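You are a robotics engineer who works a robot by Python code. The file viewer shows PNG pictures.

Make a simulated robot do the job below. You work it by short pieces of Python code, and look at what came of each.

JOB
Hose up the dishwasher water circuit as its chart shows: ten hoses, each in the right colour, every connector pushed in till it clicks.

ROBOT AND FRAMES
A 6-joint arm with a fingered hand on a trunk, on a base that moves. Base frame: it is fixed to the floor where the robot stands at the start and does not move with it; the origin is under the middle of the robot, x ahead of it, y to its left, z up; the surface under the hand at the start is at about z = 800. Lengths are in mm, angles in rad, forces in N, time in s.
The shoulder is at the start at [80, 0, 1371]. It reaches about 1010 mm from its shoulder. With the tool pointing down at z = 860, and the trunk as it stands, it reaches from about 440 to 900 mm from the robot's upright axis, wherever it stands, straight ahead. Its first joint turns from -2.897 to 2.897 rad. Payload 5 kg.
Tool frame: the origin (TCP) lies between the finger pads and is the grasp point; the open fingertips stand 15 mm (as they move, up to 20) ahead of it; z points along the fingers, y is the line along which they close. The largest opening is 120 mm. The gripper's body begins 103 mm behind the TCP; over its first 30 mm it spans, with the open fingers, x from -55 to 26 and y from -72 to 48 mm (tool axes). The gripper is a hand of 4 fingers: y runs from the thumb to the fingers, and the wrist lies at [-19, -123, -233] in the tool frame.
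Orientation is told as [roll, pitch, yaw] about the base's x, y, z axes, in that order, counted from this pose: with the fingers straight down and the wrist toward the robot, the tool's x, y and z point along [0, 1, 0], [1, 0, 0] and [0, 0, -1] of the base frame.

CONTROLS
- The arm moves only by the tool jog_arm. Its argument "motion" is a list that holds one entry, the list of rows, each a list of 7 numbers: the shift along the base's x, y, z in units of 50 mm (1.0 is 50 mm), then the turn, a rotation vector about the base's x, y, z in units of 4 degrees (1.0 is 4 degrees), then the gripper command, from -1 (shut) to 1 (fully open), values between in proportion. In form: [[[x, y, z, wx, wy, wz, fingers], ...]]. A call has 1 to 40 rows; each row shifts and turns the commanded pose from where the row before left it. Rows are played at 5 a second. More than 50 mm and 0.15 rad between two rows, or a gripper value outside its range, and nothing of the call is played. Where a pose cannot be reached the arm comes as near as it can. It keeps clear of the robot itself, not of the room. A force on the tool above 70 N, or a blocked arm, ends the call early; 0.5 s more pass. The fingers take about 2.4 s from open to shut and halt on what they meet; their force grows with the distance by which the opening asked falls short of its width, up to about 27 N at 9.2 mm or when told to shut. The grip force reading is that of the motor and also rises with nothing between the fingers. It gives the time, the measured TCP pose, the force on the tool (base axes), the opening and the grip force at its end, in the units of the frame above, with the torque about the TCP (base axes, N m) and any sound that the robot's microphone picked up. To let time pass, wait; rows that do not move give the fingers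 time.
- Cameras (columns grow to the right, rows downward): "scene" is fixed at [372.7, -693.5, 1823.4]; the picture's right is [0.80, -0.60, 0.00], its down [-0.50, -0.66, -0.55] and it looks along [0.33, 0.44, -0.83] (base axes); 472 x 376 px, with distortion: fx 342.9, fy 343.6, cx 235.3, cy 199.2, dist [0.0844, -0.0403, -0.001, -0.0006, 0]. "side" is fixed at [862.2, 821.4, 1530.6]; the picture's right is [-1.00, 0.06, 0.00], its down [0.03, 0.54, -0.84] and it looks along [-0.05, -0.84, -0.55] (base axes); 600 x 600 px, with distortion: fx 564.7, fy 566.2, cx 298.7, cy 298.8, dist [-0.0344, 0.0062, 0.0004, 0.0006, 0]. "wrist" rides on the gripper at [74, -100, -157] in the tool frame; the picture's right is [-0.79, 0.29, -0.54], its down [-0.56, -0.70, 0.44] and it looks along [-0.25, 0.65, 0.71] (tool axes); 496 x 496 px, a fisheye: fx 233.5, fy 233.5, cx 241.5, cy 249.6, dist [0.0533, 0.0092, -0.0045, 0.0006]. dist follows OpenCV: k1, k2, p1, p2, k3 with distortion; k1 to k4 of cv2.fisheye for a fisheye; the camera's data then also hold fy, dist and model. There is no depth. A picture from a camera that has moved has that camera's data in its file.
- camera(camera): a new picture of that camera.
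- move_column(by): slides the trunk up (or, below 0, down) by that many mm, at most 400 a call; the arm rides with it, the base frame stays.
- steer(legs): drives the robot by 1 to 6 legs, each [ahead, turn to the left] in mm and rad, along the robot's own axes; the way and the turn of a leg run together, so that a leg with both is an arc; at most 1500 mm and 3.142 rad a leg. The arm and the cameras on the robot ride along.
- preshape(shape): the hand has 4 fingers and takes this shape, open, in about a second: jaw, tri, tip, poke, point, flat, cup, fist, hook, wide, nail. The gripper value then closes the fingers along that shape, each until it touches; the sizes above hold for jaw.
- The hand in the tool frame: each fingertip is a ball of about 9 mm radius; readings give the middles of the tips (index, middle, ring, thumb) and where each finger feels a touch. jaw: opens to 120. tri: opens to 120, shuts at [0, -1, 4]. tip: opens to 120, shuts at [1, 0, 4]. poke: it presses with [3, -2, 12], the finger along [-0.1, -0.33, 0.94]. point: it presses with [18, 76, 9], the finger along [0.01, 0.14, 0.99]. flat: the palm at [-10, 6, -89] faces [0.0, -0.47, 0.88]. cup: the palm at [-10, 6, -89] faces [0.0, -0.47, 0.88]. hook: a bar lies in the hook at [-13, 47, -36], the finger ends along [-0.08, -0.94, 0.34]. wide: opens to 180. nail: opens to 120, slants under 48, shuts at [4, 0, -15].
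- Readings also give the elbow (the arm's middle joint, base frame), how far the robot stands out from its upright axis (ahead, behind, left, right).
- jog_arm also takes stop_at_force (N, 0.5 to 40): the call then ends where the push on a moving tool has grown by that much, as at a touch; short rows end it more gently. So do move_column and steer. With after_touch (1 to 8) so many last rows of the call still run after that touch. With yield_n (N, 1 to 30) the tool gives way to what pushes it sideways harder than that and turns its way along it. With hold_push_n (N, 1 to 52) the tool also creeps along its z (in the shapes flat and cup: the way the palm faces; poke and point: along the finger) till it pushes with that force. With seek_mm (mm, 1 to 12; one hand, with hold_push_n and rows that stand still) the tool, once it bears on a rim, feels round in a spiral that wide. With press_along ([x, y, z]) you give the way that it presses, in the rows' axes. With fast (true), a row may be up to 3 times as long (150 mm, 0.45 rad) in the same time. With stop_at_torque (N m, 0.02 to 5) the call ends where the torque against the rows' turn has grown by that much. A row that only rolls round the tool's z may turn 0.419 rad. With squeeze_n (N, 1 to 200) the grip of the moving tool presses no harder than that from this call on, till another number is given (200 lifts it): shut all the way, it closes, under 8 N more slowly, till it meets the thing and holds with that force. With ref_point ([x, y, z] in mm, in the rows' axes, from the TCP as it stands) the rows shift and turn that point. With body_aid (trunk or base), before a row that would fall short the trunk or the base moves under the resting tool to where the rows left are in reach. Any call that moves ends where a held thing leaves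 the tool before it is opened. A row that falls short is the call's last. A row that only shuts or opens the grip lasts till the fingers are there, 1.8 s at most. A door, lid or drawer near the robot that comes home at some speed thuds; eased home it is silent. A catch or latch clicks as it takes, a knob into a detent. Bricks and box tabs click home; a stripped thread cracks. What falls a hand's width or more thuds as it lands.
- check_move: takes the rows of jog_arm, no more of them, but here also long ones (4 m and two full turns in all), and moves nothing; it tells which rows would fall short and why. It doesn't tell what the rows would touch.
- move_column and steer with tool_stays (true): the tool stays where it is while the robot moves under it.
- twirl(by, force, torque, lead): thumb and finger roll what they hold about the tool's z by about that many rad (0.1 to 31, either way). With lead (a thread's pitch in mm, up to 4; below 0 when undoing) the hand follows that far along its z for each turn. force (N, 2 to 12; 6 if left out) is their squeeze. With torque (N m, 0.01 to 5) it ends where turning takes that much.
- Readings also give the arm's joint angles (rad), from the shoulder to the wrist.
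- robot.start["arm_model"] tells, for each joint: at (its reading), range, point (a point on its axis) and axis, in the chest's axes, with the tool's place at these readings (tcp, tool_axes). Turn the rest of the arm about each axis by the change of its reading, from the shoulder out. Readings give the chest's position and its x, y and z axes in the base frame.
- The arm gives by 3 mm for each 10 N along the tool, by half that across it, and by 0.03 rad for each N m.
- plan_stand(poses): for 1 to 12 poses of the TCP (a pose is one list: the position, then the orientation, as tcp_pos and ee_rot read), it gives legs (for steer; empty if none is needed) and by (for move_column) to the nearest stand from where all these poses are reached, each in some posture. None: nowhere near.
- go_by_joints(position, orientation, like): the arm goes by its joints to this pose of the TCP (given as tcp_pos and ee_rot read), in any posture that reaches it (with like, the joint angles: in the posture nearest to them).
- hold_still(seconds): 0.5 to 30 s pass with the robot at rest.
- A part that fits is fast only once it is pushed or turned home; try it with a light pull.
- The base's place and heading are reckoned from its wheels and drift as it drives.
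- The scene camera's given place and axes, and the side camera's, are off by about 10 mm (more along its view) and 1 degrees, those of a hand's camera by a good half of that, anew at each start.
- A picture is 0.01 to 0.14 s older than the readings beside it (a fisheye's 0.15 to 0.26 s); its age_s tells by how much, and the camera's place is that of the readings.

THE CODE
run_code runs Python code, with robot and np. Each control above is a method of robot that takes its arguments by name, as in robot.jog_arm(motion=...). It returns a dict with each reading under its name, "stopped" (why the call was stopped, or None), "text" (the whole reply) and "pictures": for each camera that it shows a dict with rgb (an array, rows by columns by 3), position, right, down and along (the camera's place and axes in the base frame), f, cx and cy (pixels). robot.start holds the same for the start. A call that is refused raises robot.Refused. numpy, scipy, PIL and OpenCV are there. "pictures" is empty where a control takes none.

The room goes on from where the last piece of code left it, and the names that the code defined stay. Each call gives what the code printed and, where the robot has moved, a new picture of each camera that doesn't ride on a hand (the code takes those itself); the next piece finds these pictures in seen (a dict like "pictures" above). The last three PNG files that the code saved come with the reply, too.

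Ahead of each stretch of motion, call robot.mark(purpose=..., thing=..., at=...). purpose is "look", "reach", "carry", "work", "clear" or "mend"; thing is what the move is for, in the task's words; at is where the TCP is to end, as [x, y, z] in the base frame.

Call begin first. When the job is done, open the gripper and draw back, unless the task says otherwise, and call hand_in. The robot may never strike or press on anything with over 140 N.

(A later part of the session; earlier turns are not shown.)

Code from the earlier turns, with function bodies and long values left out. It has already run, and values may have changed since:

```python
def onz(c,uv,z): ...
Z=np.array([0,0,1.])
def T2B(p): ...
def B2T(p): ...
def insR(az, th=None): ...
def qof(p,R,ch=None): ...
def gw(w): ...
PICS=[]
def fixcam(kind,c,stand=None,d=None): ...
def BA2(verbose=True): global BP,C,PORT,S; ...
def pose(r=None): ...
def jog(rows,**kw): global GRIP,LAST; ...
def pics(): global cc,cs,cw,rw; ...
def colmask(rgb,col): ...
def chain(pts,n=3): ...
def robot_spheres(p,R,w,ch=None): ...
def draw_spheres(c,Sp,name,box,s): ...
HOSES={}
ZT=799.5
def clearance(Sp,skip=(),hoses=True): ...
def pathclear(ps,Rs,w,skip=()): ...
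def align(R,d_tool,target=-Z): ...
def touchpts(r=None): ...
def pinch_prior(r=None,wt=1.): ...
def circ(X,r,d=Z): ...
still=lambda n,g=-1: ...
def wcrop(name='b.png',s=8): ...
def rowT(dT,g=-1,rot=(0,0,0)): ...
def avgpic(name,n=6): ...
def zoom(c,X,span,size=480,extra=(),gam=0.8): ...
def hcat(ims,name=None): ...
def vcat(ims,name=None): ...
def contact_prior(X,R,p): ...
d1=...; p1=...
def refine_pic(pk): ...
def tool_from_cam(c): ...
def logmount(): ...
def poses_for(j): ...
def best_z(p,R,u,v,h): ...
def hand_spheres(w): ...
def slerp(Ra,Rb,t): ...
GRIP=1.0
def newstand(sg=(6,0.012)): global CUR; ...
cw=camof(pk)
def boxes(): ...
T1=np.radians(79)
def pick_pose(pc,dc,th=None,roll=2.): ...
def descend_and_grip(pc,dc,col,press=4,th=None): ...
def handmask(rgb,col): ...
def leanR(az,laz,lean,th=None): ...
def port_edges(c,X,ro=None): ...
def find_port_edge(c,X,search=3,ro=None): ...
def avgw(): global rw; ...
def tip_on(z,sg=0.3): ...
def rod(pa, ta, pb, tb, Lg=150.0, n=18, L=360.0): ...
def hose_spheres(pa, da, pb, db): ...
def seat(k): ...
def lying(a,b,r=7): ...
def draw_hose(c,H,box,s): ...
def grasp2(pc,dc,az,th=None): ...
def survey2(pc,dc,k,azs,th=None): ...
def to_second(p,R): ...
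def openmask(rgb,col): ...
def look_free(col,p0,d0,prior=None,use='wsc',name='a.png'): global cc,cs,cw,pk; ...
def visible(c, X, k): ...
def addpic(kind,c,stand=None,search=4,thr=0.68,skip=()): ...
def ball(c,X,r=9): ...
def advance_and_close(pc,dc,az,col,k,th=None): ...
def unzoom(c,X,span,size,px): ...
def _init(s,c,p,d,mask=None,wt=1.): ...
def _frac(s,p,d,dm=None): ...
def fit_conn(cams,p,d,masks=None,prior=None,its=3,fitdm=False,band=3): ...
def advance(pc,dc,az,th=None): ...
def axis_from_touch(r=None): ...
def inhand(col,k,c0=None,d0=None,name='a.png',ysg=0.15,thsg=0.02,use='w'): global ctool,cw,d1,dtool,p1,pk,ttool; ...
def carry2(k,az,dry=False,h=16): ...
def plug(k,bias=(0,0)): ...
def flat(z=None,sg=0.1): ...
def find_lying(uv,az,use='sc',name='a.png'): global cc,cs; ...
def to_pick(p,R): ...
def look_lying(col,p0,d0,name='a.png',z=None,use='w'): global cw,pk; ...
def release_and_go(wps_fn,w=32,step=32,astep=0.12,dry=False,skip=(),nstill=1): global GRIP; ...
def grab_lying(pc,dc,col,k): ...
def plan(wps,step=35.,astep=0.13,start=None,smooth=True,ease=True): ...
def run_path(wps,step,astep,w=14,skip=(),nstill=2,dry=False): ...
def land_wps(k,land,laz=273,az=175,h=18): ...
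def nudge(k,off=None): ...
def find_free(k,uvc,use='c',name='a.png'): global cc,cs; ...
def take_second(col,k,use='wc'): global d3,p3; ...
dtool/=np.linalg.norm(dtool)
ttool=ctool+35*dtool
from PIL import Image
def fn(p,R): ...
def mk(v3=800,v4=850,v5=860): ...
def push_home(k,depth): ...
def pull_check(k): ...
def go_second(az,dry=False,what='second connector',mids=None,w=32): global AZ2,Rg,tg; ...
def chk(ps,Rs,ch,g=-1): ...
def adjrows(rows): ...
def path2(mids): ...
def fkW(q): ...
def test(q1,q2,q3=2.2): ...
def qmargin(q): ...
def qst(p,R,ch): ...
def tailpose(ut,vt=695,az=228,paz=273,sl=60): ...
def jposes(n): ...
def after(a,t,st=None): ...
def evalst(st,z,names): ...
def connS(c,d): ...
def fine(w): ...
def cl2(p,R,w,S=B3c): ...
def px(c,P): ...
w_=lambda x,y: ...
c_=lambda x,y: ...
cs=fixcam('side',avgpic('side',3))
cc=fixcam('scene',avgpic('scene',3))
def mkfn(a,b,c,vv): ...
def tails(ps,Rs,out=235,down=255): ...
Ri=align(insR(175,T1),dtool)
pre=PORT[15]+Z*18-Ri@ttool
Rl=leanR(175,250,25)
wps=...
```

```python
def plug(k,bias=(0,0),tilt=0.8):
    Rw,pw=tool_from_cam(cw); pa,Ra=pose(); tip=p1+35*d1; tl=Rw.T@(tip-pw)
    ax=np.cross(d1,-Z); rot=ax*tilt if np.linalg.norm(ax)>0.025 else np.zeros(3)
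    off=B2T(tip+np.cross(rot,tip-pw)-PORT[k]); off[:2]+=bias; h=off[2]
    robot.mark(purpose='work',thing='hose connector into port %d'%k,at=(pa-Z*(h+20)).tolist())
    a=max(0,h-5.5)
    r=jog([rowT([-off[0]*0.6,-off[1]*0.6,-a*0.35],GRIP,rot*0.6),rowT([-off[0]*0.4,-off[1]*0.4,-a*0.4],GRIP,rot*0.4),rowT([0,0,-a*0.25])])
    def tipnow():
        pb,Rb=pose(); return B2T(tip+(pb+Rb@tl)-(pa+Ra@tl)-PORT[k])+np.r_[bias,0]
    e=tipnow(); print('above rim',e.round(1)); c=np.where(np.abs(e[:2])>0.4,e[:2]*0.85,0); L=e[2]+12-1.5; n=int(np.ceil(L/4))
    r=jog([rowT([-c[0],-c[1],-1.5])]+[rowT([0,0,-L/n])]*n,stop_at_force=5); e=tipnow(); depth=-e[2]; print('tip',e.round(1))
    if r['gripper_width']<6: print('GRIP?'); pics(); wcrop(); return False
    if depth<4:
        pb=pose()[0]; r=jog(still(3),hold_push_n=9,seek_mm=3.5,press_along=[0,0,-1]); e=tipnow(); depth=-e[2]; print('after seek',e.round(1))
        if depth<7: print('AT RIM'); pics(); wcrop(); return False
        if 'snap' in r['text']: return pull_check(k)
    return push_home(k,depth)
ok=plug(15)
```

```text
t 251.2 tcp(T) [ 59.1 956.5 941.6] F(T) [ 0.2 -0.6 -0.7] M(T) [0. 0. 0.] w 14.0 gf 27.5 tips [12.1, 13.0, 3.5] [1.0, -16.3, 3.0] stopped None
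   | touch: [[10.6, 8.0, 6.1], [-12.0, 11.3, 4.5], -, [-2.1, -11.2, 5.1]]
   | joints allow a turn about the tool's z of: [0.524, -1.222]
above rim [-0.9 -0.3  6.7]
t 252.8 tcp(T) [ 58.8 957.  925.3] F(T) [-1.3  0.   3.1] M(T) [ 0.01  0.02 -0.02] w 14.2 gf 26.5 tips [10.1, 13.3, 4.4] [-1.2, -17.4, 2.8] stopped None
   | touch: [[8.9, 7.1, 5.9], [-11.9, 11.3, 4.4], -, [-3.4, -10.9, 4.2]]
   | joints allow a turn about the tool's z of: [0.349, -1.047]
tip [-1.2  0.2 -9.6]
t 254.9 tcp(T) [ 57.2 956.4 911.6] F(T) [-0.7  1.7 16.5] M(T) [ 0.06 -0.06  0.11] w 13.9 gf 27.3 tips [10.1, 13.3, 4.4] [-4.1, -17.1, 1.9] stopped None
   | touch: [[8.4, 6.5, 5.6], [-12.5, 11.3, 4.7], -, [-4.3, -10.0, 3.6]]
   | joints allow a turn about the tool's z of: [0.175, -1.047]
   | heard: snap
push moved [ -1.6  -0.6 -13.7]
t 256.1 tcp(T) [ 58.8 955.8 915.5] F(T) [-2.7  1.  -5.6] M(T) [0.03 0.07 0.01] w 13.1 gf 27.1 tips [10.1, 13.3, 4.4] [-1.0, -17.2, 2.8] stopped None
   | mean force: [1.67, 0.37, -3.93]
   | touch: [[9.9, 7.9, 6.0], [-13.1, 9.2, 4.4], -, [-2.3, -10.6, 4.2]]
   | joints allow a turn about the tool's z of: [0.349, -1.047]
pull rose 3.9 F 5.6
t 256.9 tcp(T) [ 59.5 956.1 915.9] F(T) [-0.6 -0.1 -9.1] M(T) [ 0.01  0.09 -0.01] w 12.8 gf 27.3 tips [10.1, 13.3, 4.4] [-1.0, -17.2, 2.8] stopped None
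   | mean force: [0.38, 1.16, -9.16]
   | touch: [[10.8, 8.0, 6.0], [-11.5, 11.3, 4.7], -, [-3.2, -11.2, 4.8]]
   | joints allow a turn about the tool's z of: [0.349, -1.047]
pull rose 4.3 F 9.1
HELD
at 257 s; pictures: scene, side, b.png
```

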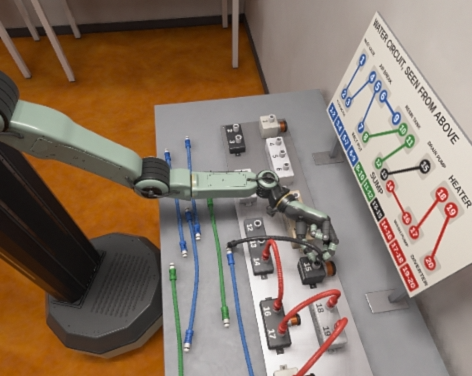

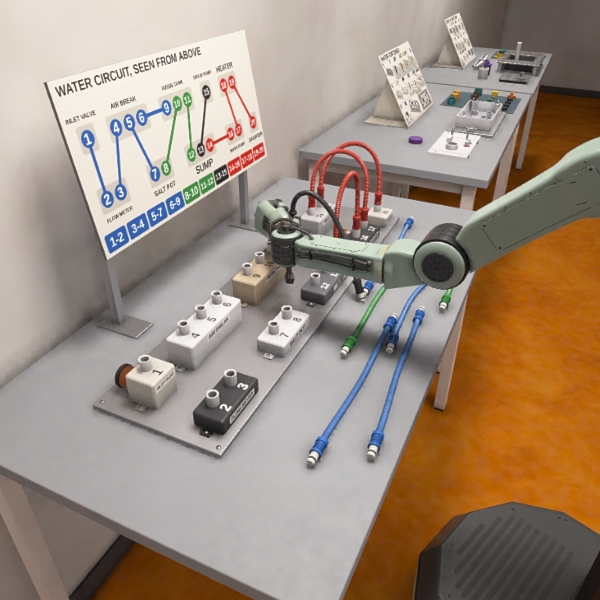

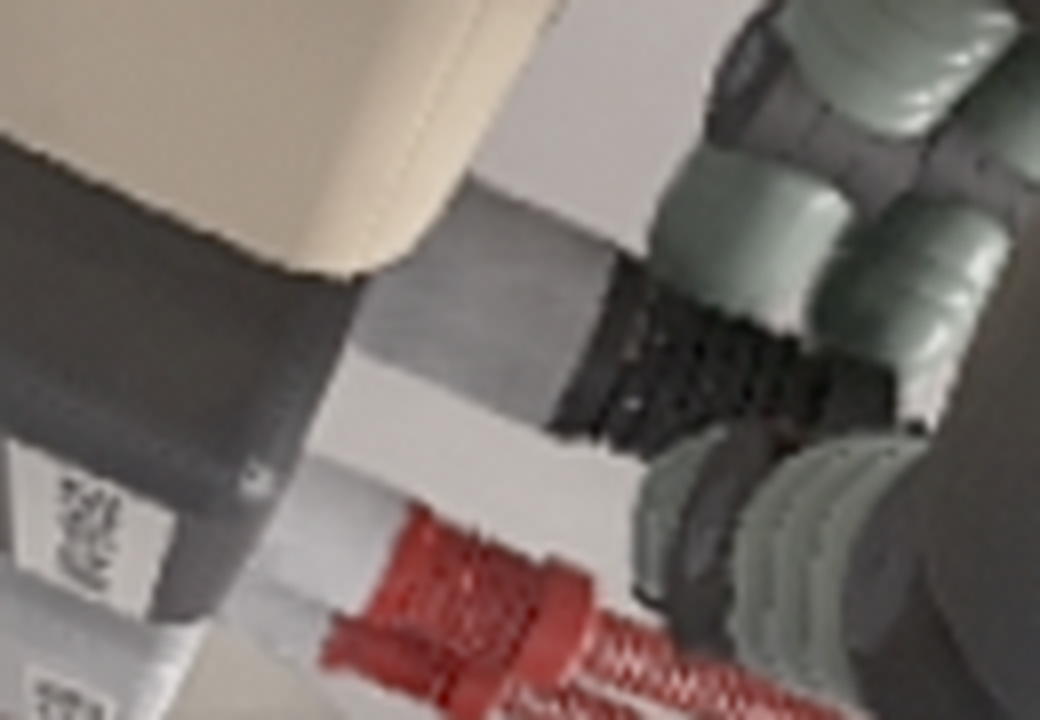

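```python
_hs=hand_spheres
def hand_spheres(w):
    S=_hs(w); S[:15,3]+=1.3; return S
p2,d2=find_free(15,(232,243.5),use='cs')
survey2(p2,d2,13,(195,205,215,225,235))
Image.fromarray(cc['rgb'].astype(np.uint8)).crop((180,180,350,350)).resize((1020,1020),Image.LANCZOS).save('c.png')
```

```text
guess [-59. 724. 833.] 260 60.0
free end [-56.1 721.9 833.6] [-0.202 -0.498 -0.843] 57.0
195 grasp [(-1.1, 'blk12', 16), (3.2, 'board', 2)] [-0.3  0.1  1.9 -0.5 -1.3 -0.9] | plug [(11.9, 'port12', 7), (13.2, 'G1', 52)] [-0.4  0.1  1.7 -1.1 -0.8 -0.4]
205 grasp [(4.9, 'blk12', 14), (5.1, 'board', 0)] [-0.2  0.   2.  -0.3 -1.2 -1.1] | plug [(8.1, 'port12', 5), (18.2, 'B1', 52)] [-0.3  0.   1.8 -0.8 -0.6 -0.6]
215 grasp [(6.9, 'board', 0), (8.5, 'table', 0)] [-0.1 -0.   2.1 -0.  -1.2 -1.3] | plug [(4.6, 'port12', 5), (9.9, 'B1', 52)] [-0.2 -0.   1.8 -0.3 -0.4 -1.1]
225 grasp [(9.5, 'board', 0), (10.2, 'B4', 20)] [ 0.  -0.   2.1  0.2 -1.2 -1.5] | plug [(4.3, 'port12', 5), (9.0, 'B1', 52)] [-0.1 -0.1  1.9  0.4 -0.4 -1.8]
235 grasp [(7.9, 'B4', 20), (11.3, 'cur', 10)] [ 0.1 -0.   2.   0.5 -1.3 -1.8] | plug [(4.3, 'port12', 5), (19.7, 'a14', 20)] [ 0.1 -0.   1.8  0.9 -0.6 -2.3]
at 257 s; pictures: a.png, c.png
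```

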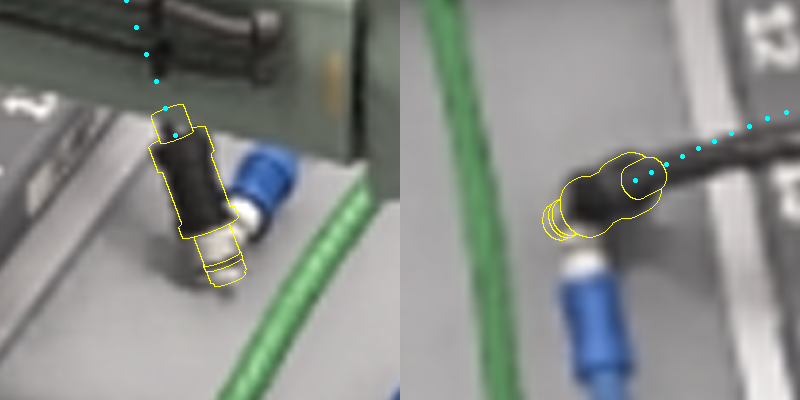

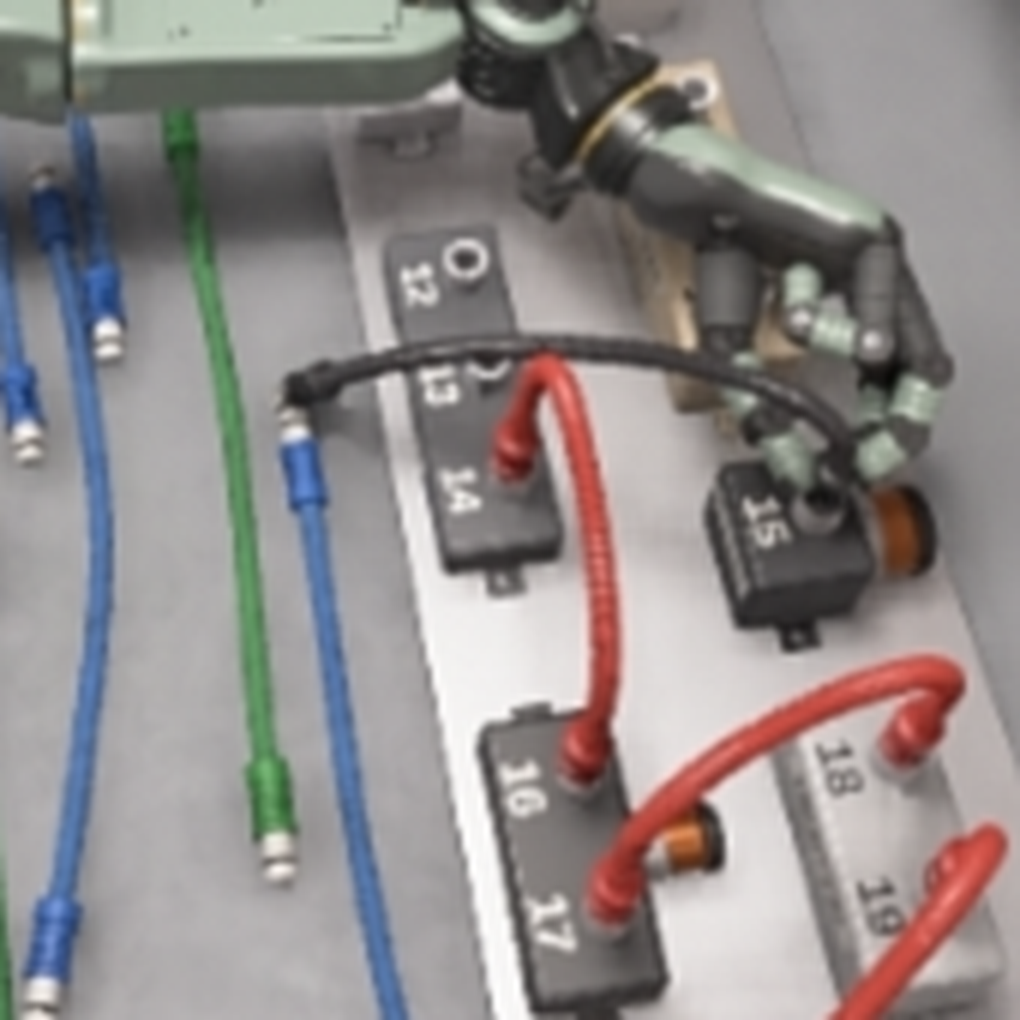

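```python
T2=np.radians(74)
go_second(224,dry=True,mids=[([-45,915,975],0.2),([-110,800,965],0.6)],w=31)
```

```text
17 rows; qmin [-0.44 -0.04  0.83 -1.49 -1.43 -1.44] qmax [-0.04  0.68  2.31  0.19 -0.96  0.17] max dq 0.2
[(8.3, 'cur', 'sph20', 'row0'), (20.1, 'port15', 'sph0', 'row0'), (20.6, 'blk9', 'sph52', 'row0'), (22.1, 'port11', 'sph46', 'row0')]
every row is in reach
at 257 s; pictures: scene, side
```

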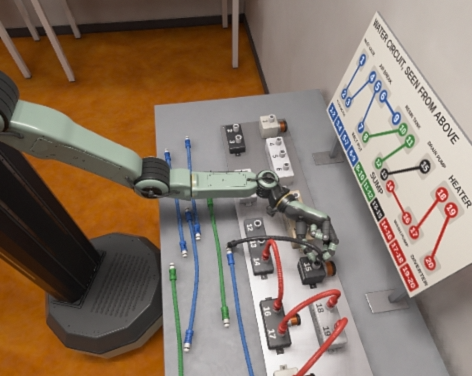

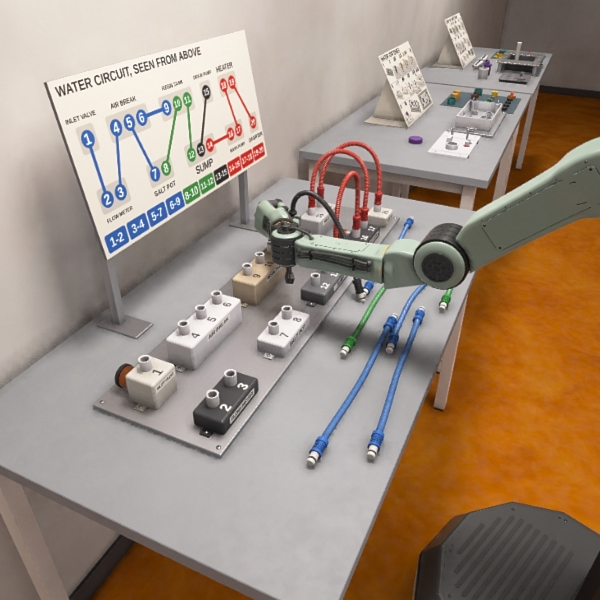

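```python
r=go_second(224,what='second connector of the black hose',mids=[([-45,915,975],0.2),([-110,800,965],0.6)],w=31)
cs=fixcam('side',avgpic('side',3)); cc=fixcam('scene',avgpic('scene',3))
p2,d2=look_free('black',p2,d2,tip_on(ZT),use='wc')
```

```text
17 rows; qmin [-0.44 -0.04  0.83 -1.49 -1.43 -1.44] qmax [-0.04  0.68  2.31  0.19 -0.96  0.17] max dq 0.2
[(8.3, 'cur', 'sph20', 'row0'), (20.1, 'port15', 'sph0', 'row0'), (20.6, 'blk9', 'sph52', 'row0'), (22.1, 'port11', 'sph46', 'row0')]
every row is in reach
t 261.9 tcp(T) [-75.  711.2 857.4] F(T) [-0.8  0.6  0.3] M(T) [-0.03 -0.03  0.01] w 32.3 gf 0.0 tips [10.5, 24.7, 5.3] [0.9, -26.4, 3.6] stopped None
   | mean force: [0.15, -0.21, -0.51]
   | joints allow a turn about the tool's z of: [3.316, -1.047]
   err(T) [-0.8 -0.6 -1.8]
ports [8] conn [-57.7 723.4 833.1] [-0.252 -0.353 -0.901] in tool [ 1.9 -0.1 31.9] [0.928 0.145 0.343] vis-read [-0.7  0.6 -0.6]
at 262 s; pictures: scene, side, a.png
```

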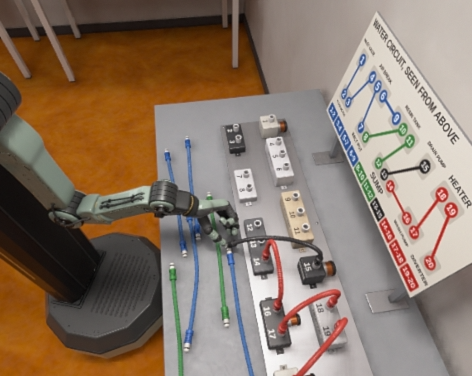

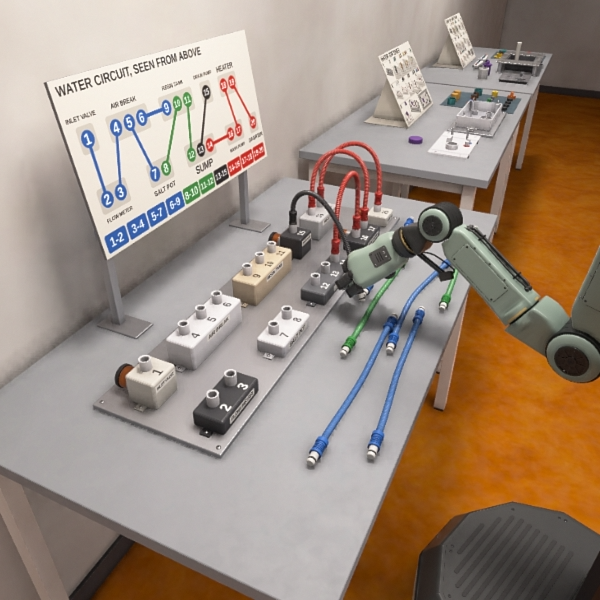

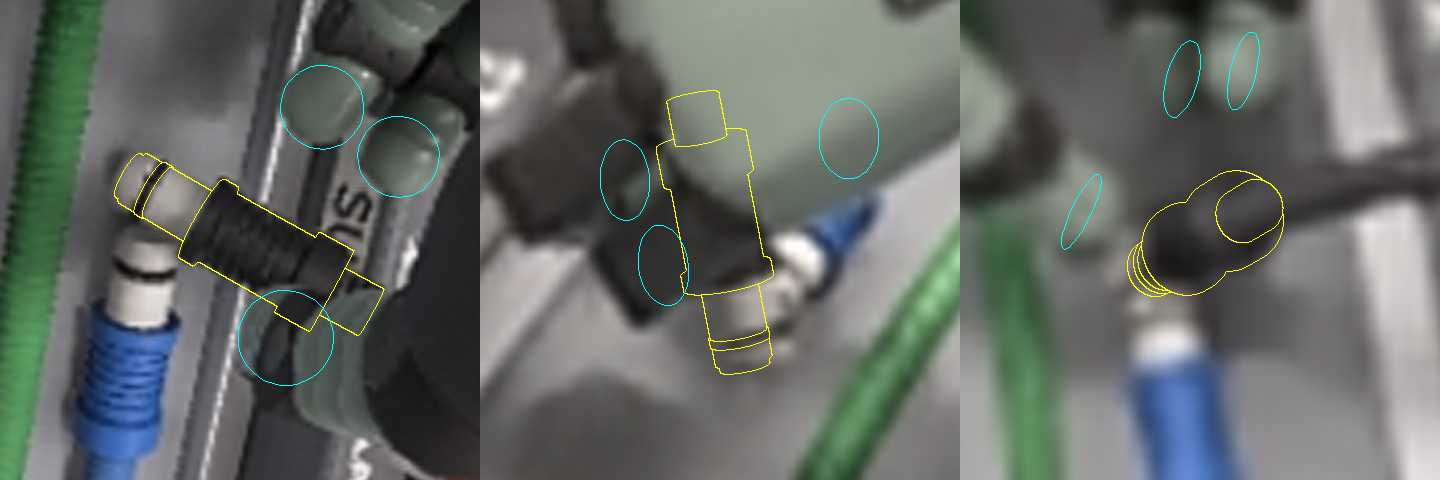

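```python
pA=T2B([-56.1,721.9,833.6]); dA=T2B([-0.202,-0.498,-0.843]); PICS.pop()
p2,d2=look_free('black',pA,dA,lambda P_,D_:np.r_[tip_on(ZT)(P_,D_),(D_-dA)/0.006,(P_-pA)/0.5],use='wc')
```

```text
ports [8] conn [-58.3 722.9 833.2] [-0.247 -0.459 -0.853] in tool [ 2.4 -0.  31.2] [0.961 0.061 0.27 ] vis-read [-0.7  0.6 -0.6]
at 262 s; pictures: a.png
```

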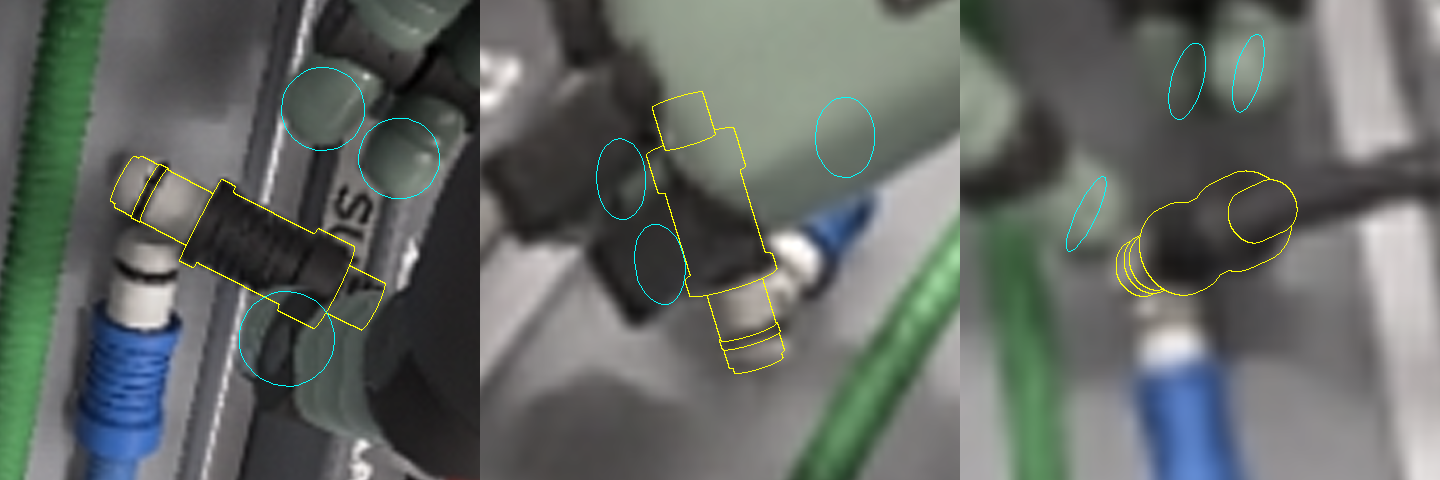

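```python
ok=take_second('black',13)
```

```text
delta [ 18.742  14.146 -21.211] [ 0.021 -0.057 -0.019]
t 263.1 tcp(T) [-56.5 725.9 836.3] F(T) [ 0.6  0.6 -0.9] M(T) [-0.01 -0.    0.03] w 32.3 gf 0.0 tips [10.5, 24.7, 5.3] [0.9, -26.4, 3.6] stopped None
   | joints allow a turn about the tool's z of: [0.873, -1.396]
ports [8] conn [-58.2 723.5 832.3] [-0.275 -0.471 -0.838] in tool [ 3.8  0.  -0.3] [0.97  0.005 0.244] vis-read [ 0.  -0.1 -1.6]
t 265.4 tcp(T) [-57.  724.6 836.8] F(T) [ 0.1  0.6 -0.3] M(T) [ 0.03 -0.03 -0.02] w 14.6 gf 27.0 tips [12.0, 15.5, 4.3] [0.2, -16.8, 3.3] stopped None
   | mean force: [-0.1, -0.01, 0.04]
   | touch: [[13.9, 9.6, 4.0], [-10.9, 9.0, 1.6], -, [1.3, -10.2, 0.8]]
   | joints allow a turn about the tool's z of: [0.873, -1.396]
[[12.0, 15.5, 4.3], [-10.4, 14.6, 3.8], [-32.7, -6.9, -75.2], [0.2, -16.8, 3.3]]
ports seen [] touch axis [ 1.8 -0.9 -0.9] in tool [ 4.6 -0.9  1.2] [ 0.968 -0.018  0.249] theta 75.6 tip-port [ -22.6 -107.5  -61.7] d [-0.254 -0.484 -0.838] vis-read [0.5 0.2 0.5]
at 265 s; pictures: scene, side, c.png, a.png
```

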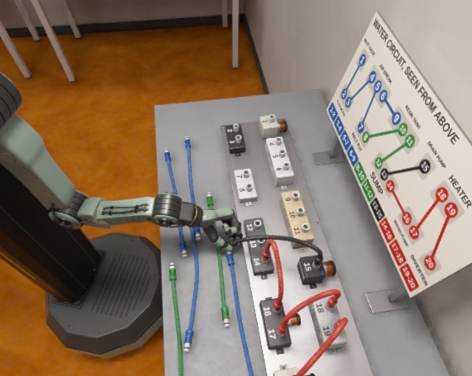

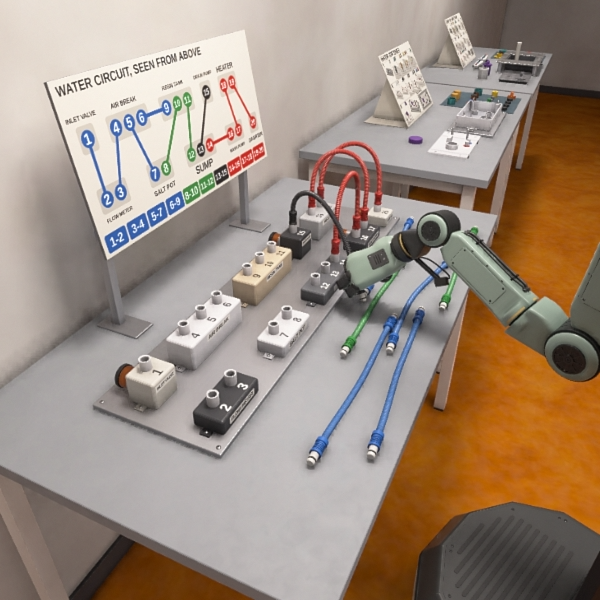

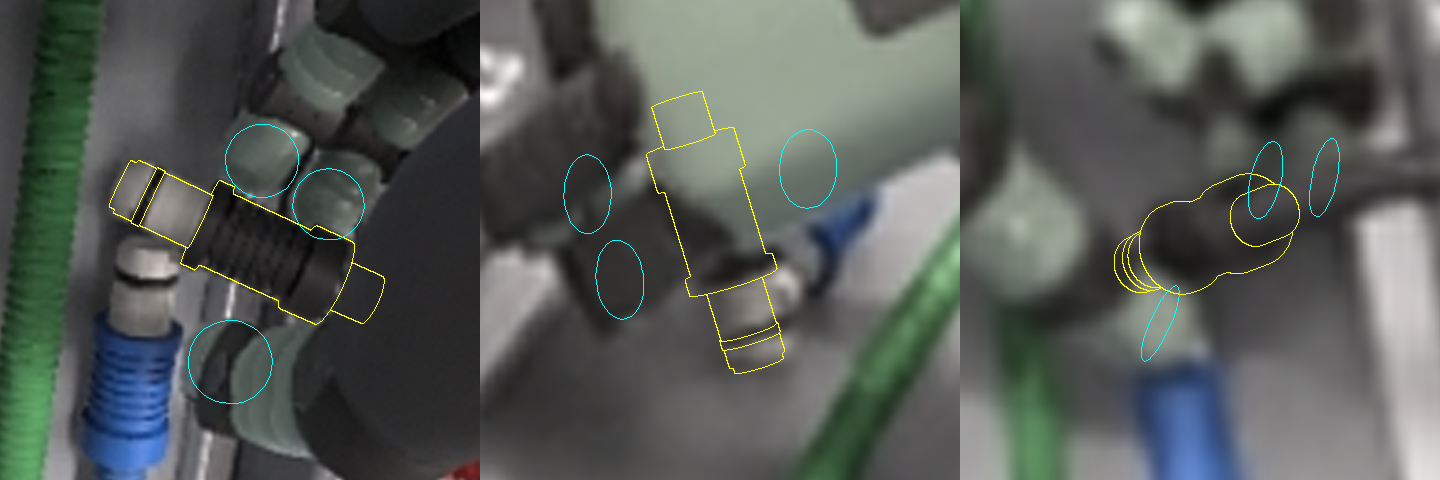

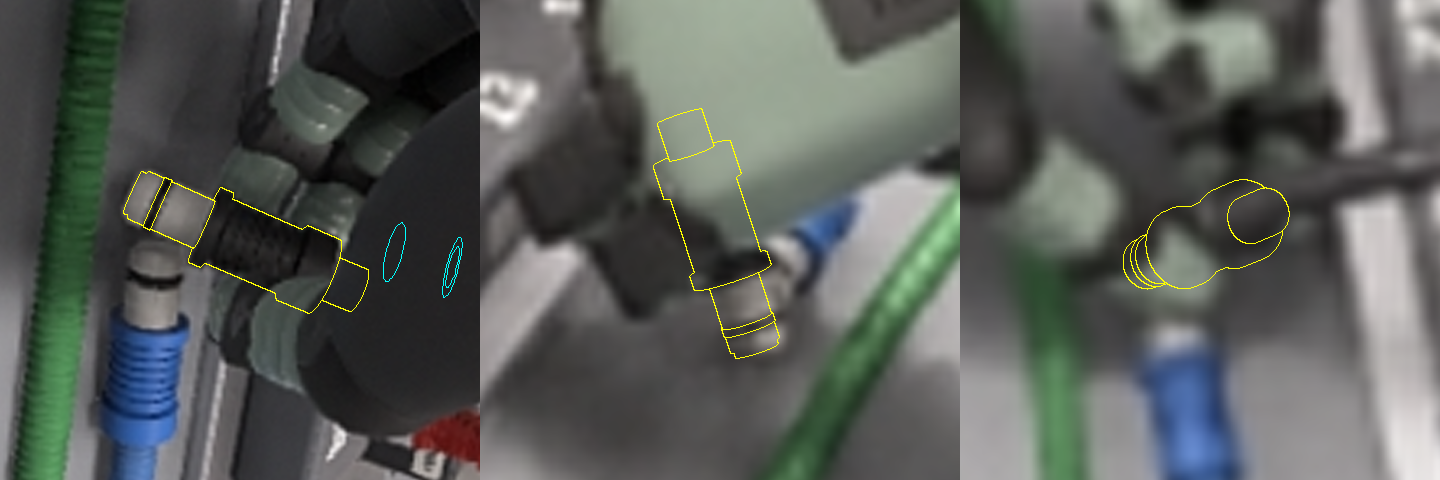

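```python
HOSES['B3']=np.r_[lying((-212,590),(-36,604)),lying((-36,604),(228,557))]
for az in (200,210,220,230,240,250):
    Ri=align(insR(az,T2),dtool); s_=PORT[13]-Z*(19.5+3)-Ri@ttool
    q=qof(s_,Ri); print(az,clearance(robot_spheres(s_,Ri,14),skip=('port13','cur'))[:3],clearance(robot_spheres(s_+Z*4,Ri,32),skip=('port13','cur'))[:2],q.round(2))
carry2(13,234,dry=True,h=14)
```

```text
200 [(7.5, 'port12', 5), (17.5, 'G1', 52), (18.4, 'blk12', 0)] [(13.0, 'port12', 5), (21.1, 'G1', 52)] [-0.33  0.04  1.76 -0.94 -0.67 -0.47]
210 [(4.3, 'port12', 5), (12.6, 'B1', 52), (18.4, 'blk12', 0)] [(8.9, 'port12', 5), (16.3, 'B1', 52)] [-0.23 -0.02  1.82 -0.58 -0.49 -0.83]
220 [(3.9, 'port12', 5), (9.1, 'B1', 52), (17.9, 'B3', 52)] [(7.8, 'port12', 4), (13.0, 'B1', 52)] [-0.12 -0.05  1.85  0.06 -0.42 -1.46]
230 [(4.0, 'port12', 5), (13.8, 'B3', 52), (15.0, 'B1', 52)] [(7.2, 'port12', 4), (17.8, 'B3', 52)] [ 0.01 -0.05  1.85  0.67 -0.53 -2.06]
240 [(4.6, 'port12', 5), (9.1, 'B3', 52), (18.4, 'blk12', 0)] [(7.3, 'port12', 4), (13.1, 'B3', 52)] [ 0.12 -0.02  1.81  1.   -0.74 -2.39]
250 [(8.4, 'port12', 5), (10.4, 'B3', 52), (18.4, 'blk12', 0)] [(7.8, 'port12', 4), (14.3, 'B3', 52)] [ 0.22  0.04  1.75  1.17 -0.97 -2.56]
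[(15.0, 'B4', 'sph0', 'row0'), (15.5, 'blk12', 'sph10', 'row0'), (20.5, 'board', 'sph0', 'row0'), (22.5, 'table', 'sph0', 'row0')] tip [(7.0, 'port13', 7), (13.7, 'B4', 0)] seated [(6.5, 'port12', 5), (12.8, 'B3', 52)]
10 rows; qmin [ 0.02 -0.08  1.93  0.28 -1.2  -2.1 ] qmax [ 0.06 -0.02  2.14  0.73 -0.68 -1.5 ] max dq 0.09
at 265 s; pictures: none, as the robot has not moved
```

```python
r=carry2(13,248,h=16)
pw,Rw=inhand('black',13,thsg=0.03)
```

```text
[(14.1, 'B4', 'sph0', 'row0'), (15.6, 'blk12', 'sph10', 'row0'), (19.9, 'board', 'sph0', 'row0'), (21.3, 'table', 'sph0', 'row0')] tip [(8.2, 'B4', 0), (9.0, 'port13', 8)] seated [(9.5, 'port12', 5), (12.3, 'B3', 52)]
11 rows; qmin [ 0.03 -0.07  1.86  0.3  -1.2  -2.41] qmax [ 0.2   0.05  2.12  1.07 -0.97 -1.51] max dq 0.11
t 268.1 tcp(T) [-44.8 813.4 923.4] F(T) [-0.3 -0.6 -0.3] M(T) [0. 0. 0.] w 14.6 gf 27.5 tips [12.0, 15.5, 4.3] [0.2, -16.8, 3.3] stopped None
   | mean force: [-0.14, -0.45, -0.17]
   | touch: [[12.9, 8.5, 4.4], [-9.8, 8.8, 1.6], -, [1.1, -10.7, 1.4]]
   | joints allow a turn about the tool's z of: [1.222, -1.571]
   err(T) [-0.7  0.6  1.8] rot [0.002 0.003 0.002] q [0.204, 0.049, 0.0, 1.859, 1.07, -0.979, -2.407]
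ports seen [8, 12] touch axis [ 1.7 -1.4 -0. ] in tool [ 4.9 -1.3  0.4] [ 0.964 -0.019  0.266] theta 74.6 tip-port [-0.2 -1.5 19.1] d [ 0.016  0.016 -1.   ] vis-read [-0.2 -1.7  1.3]
at 268 s; pictures: scene, side, a.png
```

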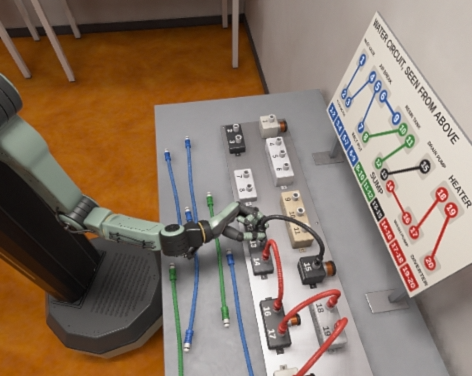

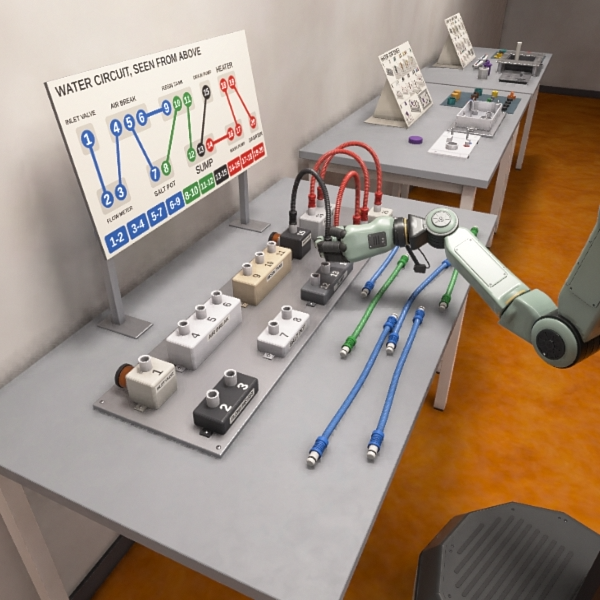

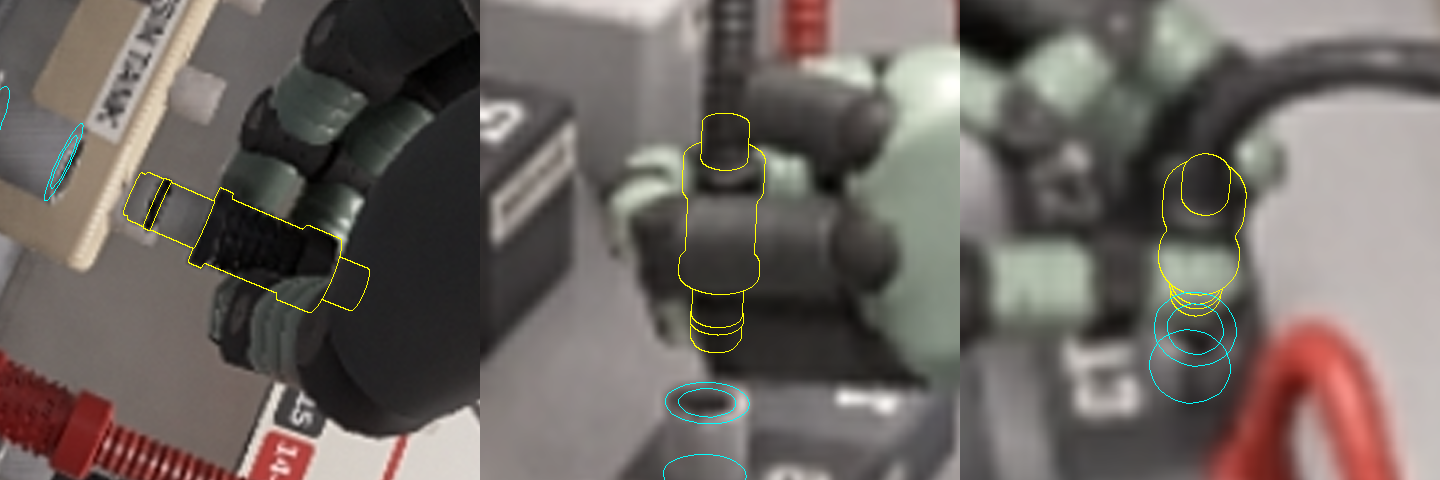

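```python
ok=plug(13)
```

```text
t 269.2 tcp(T) [-43.6 814.5 909.7] F(T) [ 0.   0.  -0.4] M(T) [-0.01 -0.04  0.  ] w 14.6 gf 27.2 tips [12.0, 15.5, 4.3] [0.2, -16.8, 3.3] stopped None
   | touch: [[12.8, 9.2, 3.8], [-9.6, 8.8, 2.5], -, [1.0, -9.8, 0.7]]
   | joints allow a turn about the tool's z of: [1.222, -1.571]
above rim [ 1.  -0.4  5.4]
t 270.5 tcp(T) [-43.3 814.3 894.1] F(T) [-0.5 -0.4  2.9] M(T) [ 0.01 -0.    0.01] w 14.5 gf 27.5 tips [12.0, 15.5, 4.3] [0.2, -16.8, 3.3] stopped None
   | touch: [[12.3, 8.7, 4.3], [-11.2, 9.1, 2.7], -, [1.5, -9.5, 1.1]]
   | joints allow a turn about the tool's z of: [1.222, -1.571]
tip [  1.2  -0.6 -10.2]
t 272.2 tcp(T) [-44.5 815.3 884.4] F(T) [-1.   1.4 24.6] M(T) [ 0.04  0.16 -0.06] w 14.6 gf 26.6 tips [11.0, 15.3, 3.9] [-2.0, -17.1, 1.9] stopped None
   | touch: [[13.5, 10.4, 3.7], [-12.1, 9.0, 1.5], -, [-1.7, -9.8, 1.7]]
   | joints allow a turn about the tool's z of: [1.047, -1.571]
   | heard: snap
push moved [-1.2  1.  -9.7]
t 273.2 tcp(T) [-43.2 814.5 886.2] F(T) [-0.6 -1.6 -9.2] M(T) [-0.05 -0.05  0.  ] w 14.6 gf 27.0 tips [11.8, 14.7, 4.3] [0.2, -17.0, 2.9] stopped None
   | mean force: [-1.46, -0.94, -7.18]
   | touch: [[12.6, 9.5, 4.3], [-10.9, 9.3, 2.0], -, [0.7, -10.3, 1.0]]
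   | joints allow a turn about the tool's z of: [1.222, -1.571]
pull rose 1.8 F 9.2
HELD
at 273 s; pictures: scene, side, b.png
```

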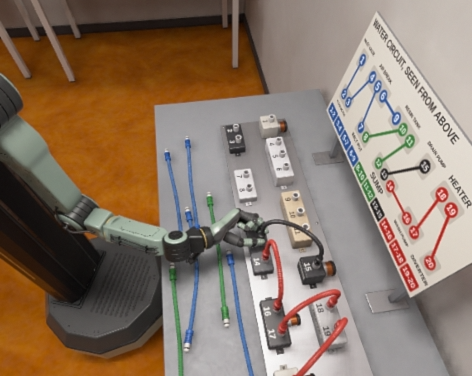

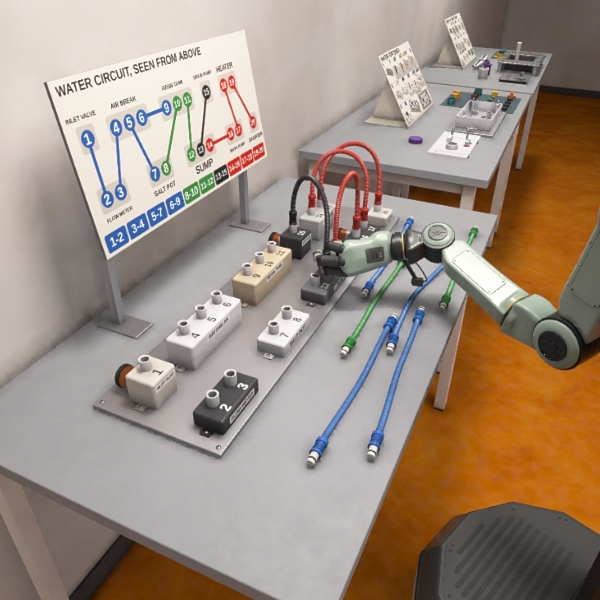

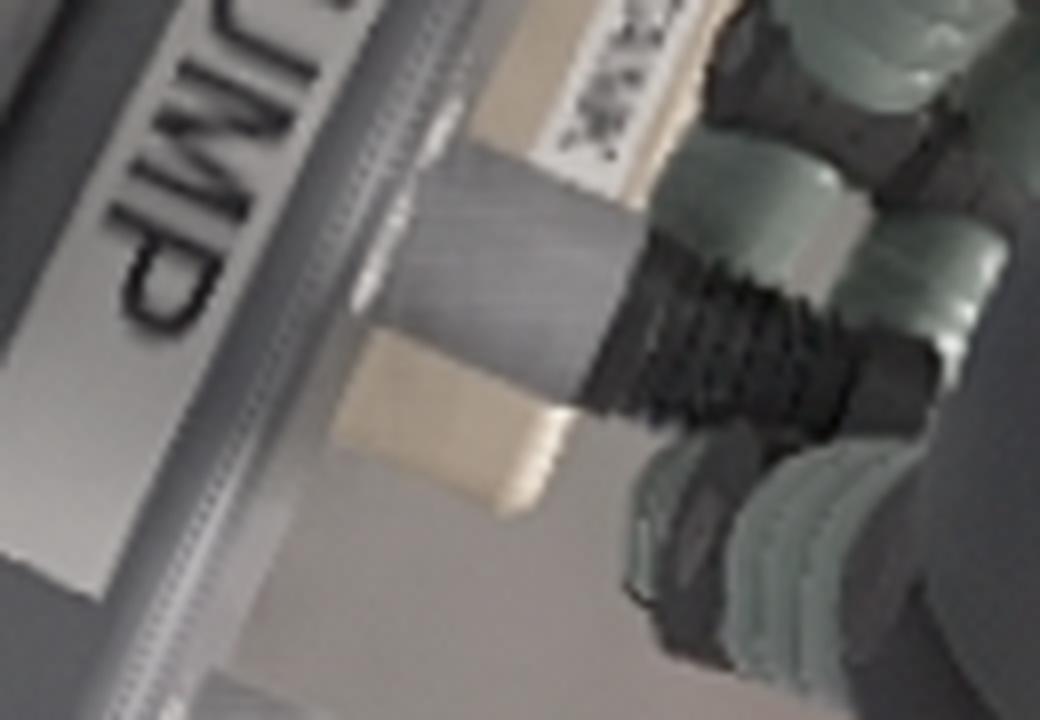

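```python
HOSES.pop('cur'); HOSES['a15']=hose_spheres(seat(15),-Z,seat(13),-Z)
pf,df=find_lying((-246,673),180,use='sc')
tg,Rp=pick_pose(pf,df); p,R=pose()
fn=lambda p,R:[(p-R[:,2]*40+Z*12,R,None),(T2B([-130,740,925]),slerp(R,Rp,.35),None),(T2B([-205,700,900]),slerp(R,Rp,.8),gw(30)),(tg+Z*22+T2B([8,5,25]),slerp(R,Rp,.97),gw(30)),(tg+Z*22,Rp,gw(30))]
release_and_go(fn,w=34,step=35,astep=0.13,nstill=2,dry=True)
```

```text
lying at [-244.9  672.4  810.7] [-1.     0.008  0.004]
17 rows; qmin [-0.22 -0.11  1.85  0.19 -1.5  -2.47] qmax [ 0.22  0.    2.3   1.11 -0.96 -0.01] max dq 0.24
[(8.9, 'a15', 'sph0', 'row0'), (13.1, 'G1', 'sph10', 'row16'), (17.6, 'port12', 'sph2', 'row0'), (19.0, 'port13', 'sph0', 'row0')]
every row is in reach
at 273 s; pictures: scene, side, a.png
```

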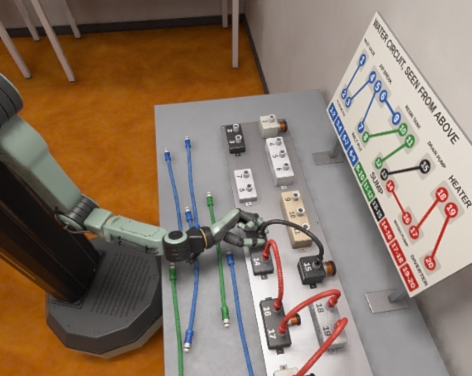

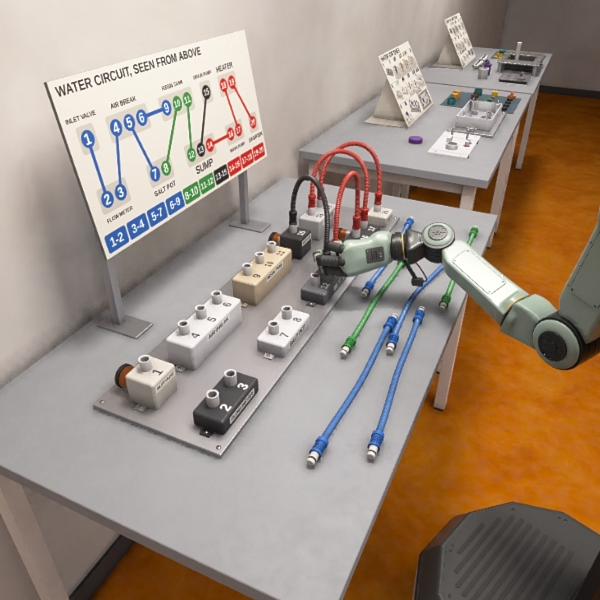

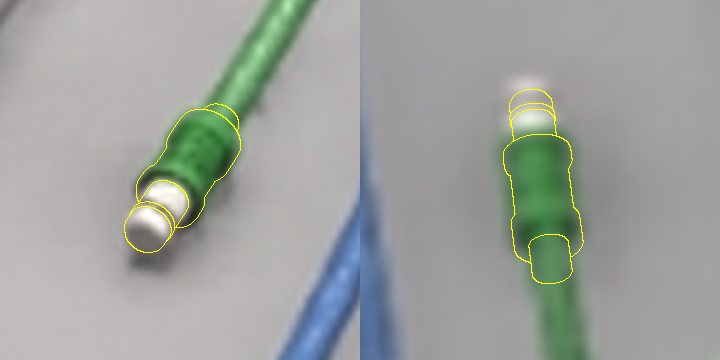

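```python
robot.mark(purpose='reach',thing='green hose for 11-12',at=tg.tolist())
r=release_and_go(fn,w=32,step=35,astep=0.13,nstill=2)
pf0=pf.copy(); pf,df=look_lying('green',pf,df,name='b.png')
if np.linalg.norm(pf-pf0)<6 and abs(B2T(df)[1])<0.1:
    pw,Rw=grab_lying(pf,df,'green',11)
```

```text
17 rows; qmin [-0.22 -0.11  1.85  0.19 -1.5  -2.47] qmax [ 0.22  0.    2.3   1.11 -0.96 -0.01] max dq 0.24
[(8.0, 'a15', 'sph0', 'row0'), (12.4, 'G1', 'sph10', 'row16'), (18.0, 'port12', 'sph2', 'row0'), (18.4, 'port13', 'sph0', 'row0')]
every row is in reach
t 278.5 tcp(T) [-239.6  673.3  836.9] F(T) [0.  0.1 0. ] M(T) [-0.03 -0.01 -0.01] w 29.0 gf 0.1 tips [10.9, 24.2, 4.5] [-0.8, -24.9, 4.1] stopped None
   | mean force: [0.04, 0.04, -0.41]
   | joints allow a turn about the tool's z of: [1.222, -1.396]
   err(T) [0.3 0.3 0.2]
ports [1, 2, 3, 4, 5, 6, 7, 9] conn [-245.7  672.7  810.1] [-1.     0.032  0.   ] in tool [ 1.5 -0.6 27.3] vis-read [ 0.4 -1.  -0.3]
delta [ -1.568   0.759 -22.521]
t 280.3 tcp(T) [-243.3  675.4  818.7] F(T) [ 0.   0.  -0.1] M(T) [ 0.   -0.02 -0.02] w 29.1 gf 0.0 tips [10.9, 24.2, 4.5] [-0.8, -24.9, 4.1] stopped stopped in row 6: the force on the tool changed by as much as was asked; the commanded pose now lies on the row's line, as far along as the tool got
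   | joints allow a turn about the tool's z of: [1.222, -1.571]
   | stopped in row 6: the force on the tool changed by as much as was asked; the commanded pose now lies on the row's line, as far along as the tool got
went down [ -3.708   2.121 -18.2  ] middle tip z 813.647098539713 index 817.1289181595305 thumb 813.6787254847501
t 281.9 tcp(T) [-243.7  673.1  817.9] F(T) [ 0.  -0.4  1.3] M(T) [-0.03  0.03 -0.01] w 13.9 gf 27.0 tips [11.3, 15.4, 5.1] [1.4, -15.1, 2.8] stopped None
   | mean force: [-0.02, -0.36, 0.48]
   | touch: [[12.6, 10.5, 6.3], [-10.9, 12.5, 3.8], -, [1.4, -8.9, 4.3]]
   | joints allow a turn about the tool's z of: [1.222, -1.571]
[[11.3, 15.4, 5.1], [-11.7, 18.1, 5.0], [-32.4, -8.6, -72.2], [1.4, -15.1, 2.8]]
ports seen [2, 3, 5, 7] touch axis [1.4 1.  5.7] in tool [ 2.  -0.3  6.5] [ 0.987 -0.01   0.16 ] theta 80.8 tip-port [-227.6 -278.9  -81.2] d [-0.999  0.022  0.025] vis-read [ 0.3 -0.2 -0.3]
at 282 s; pictures: scene, side, b.png, a.png
```

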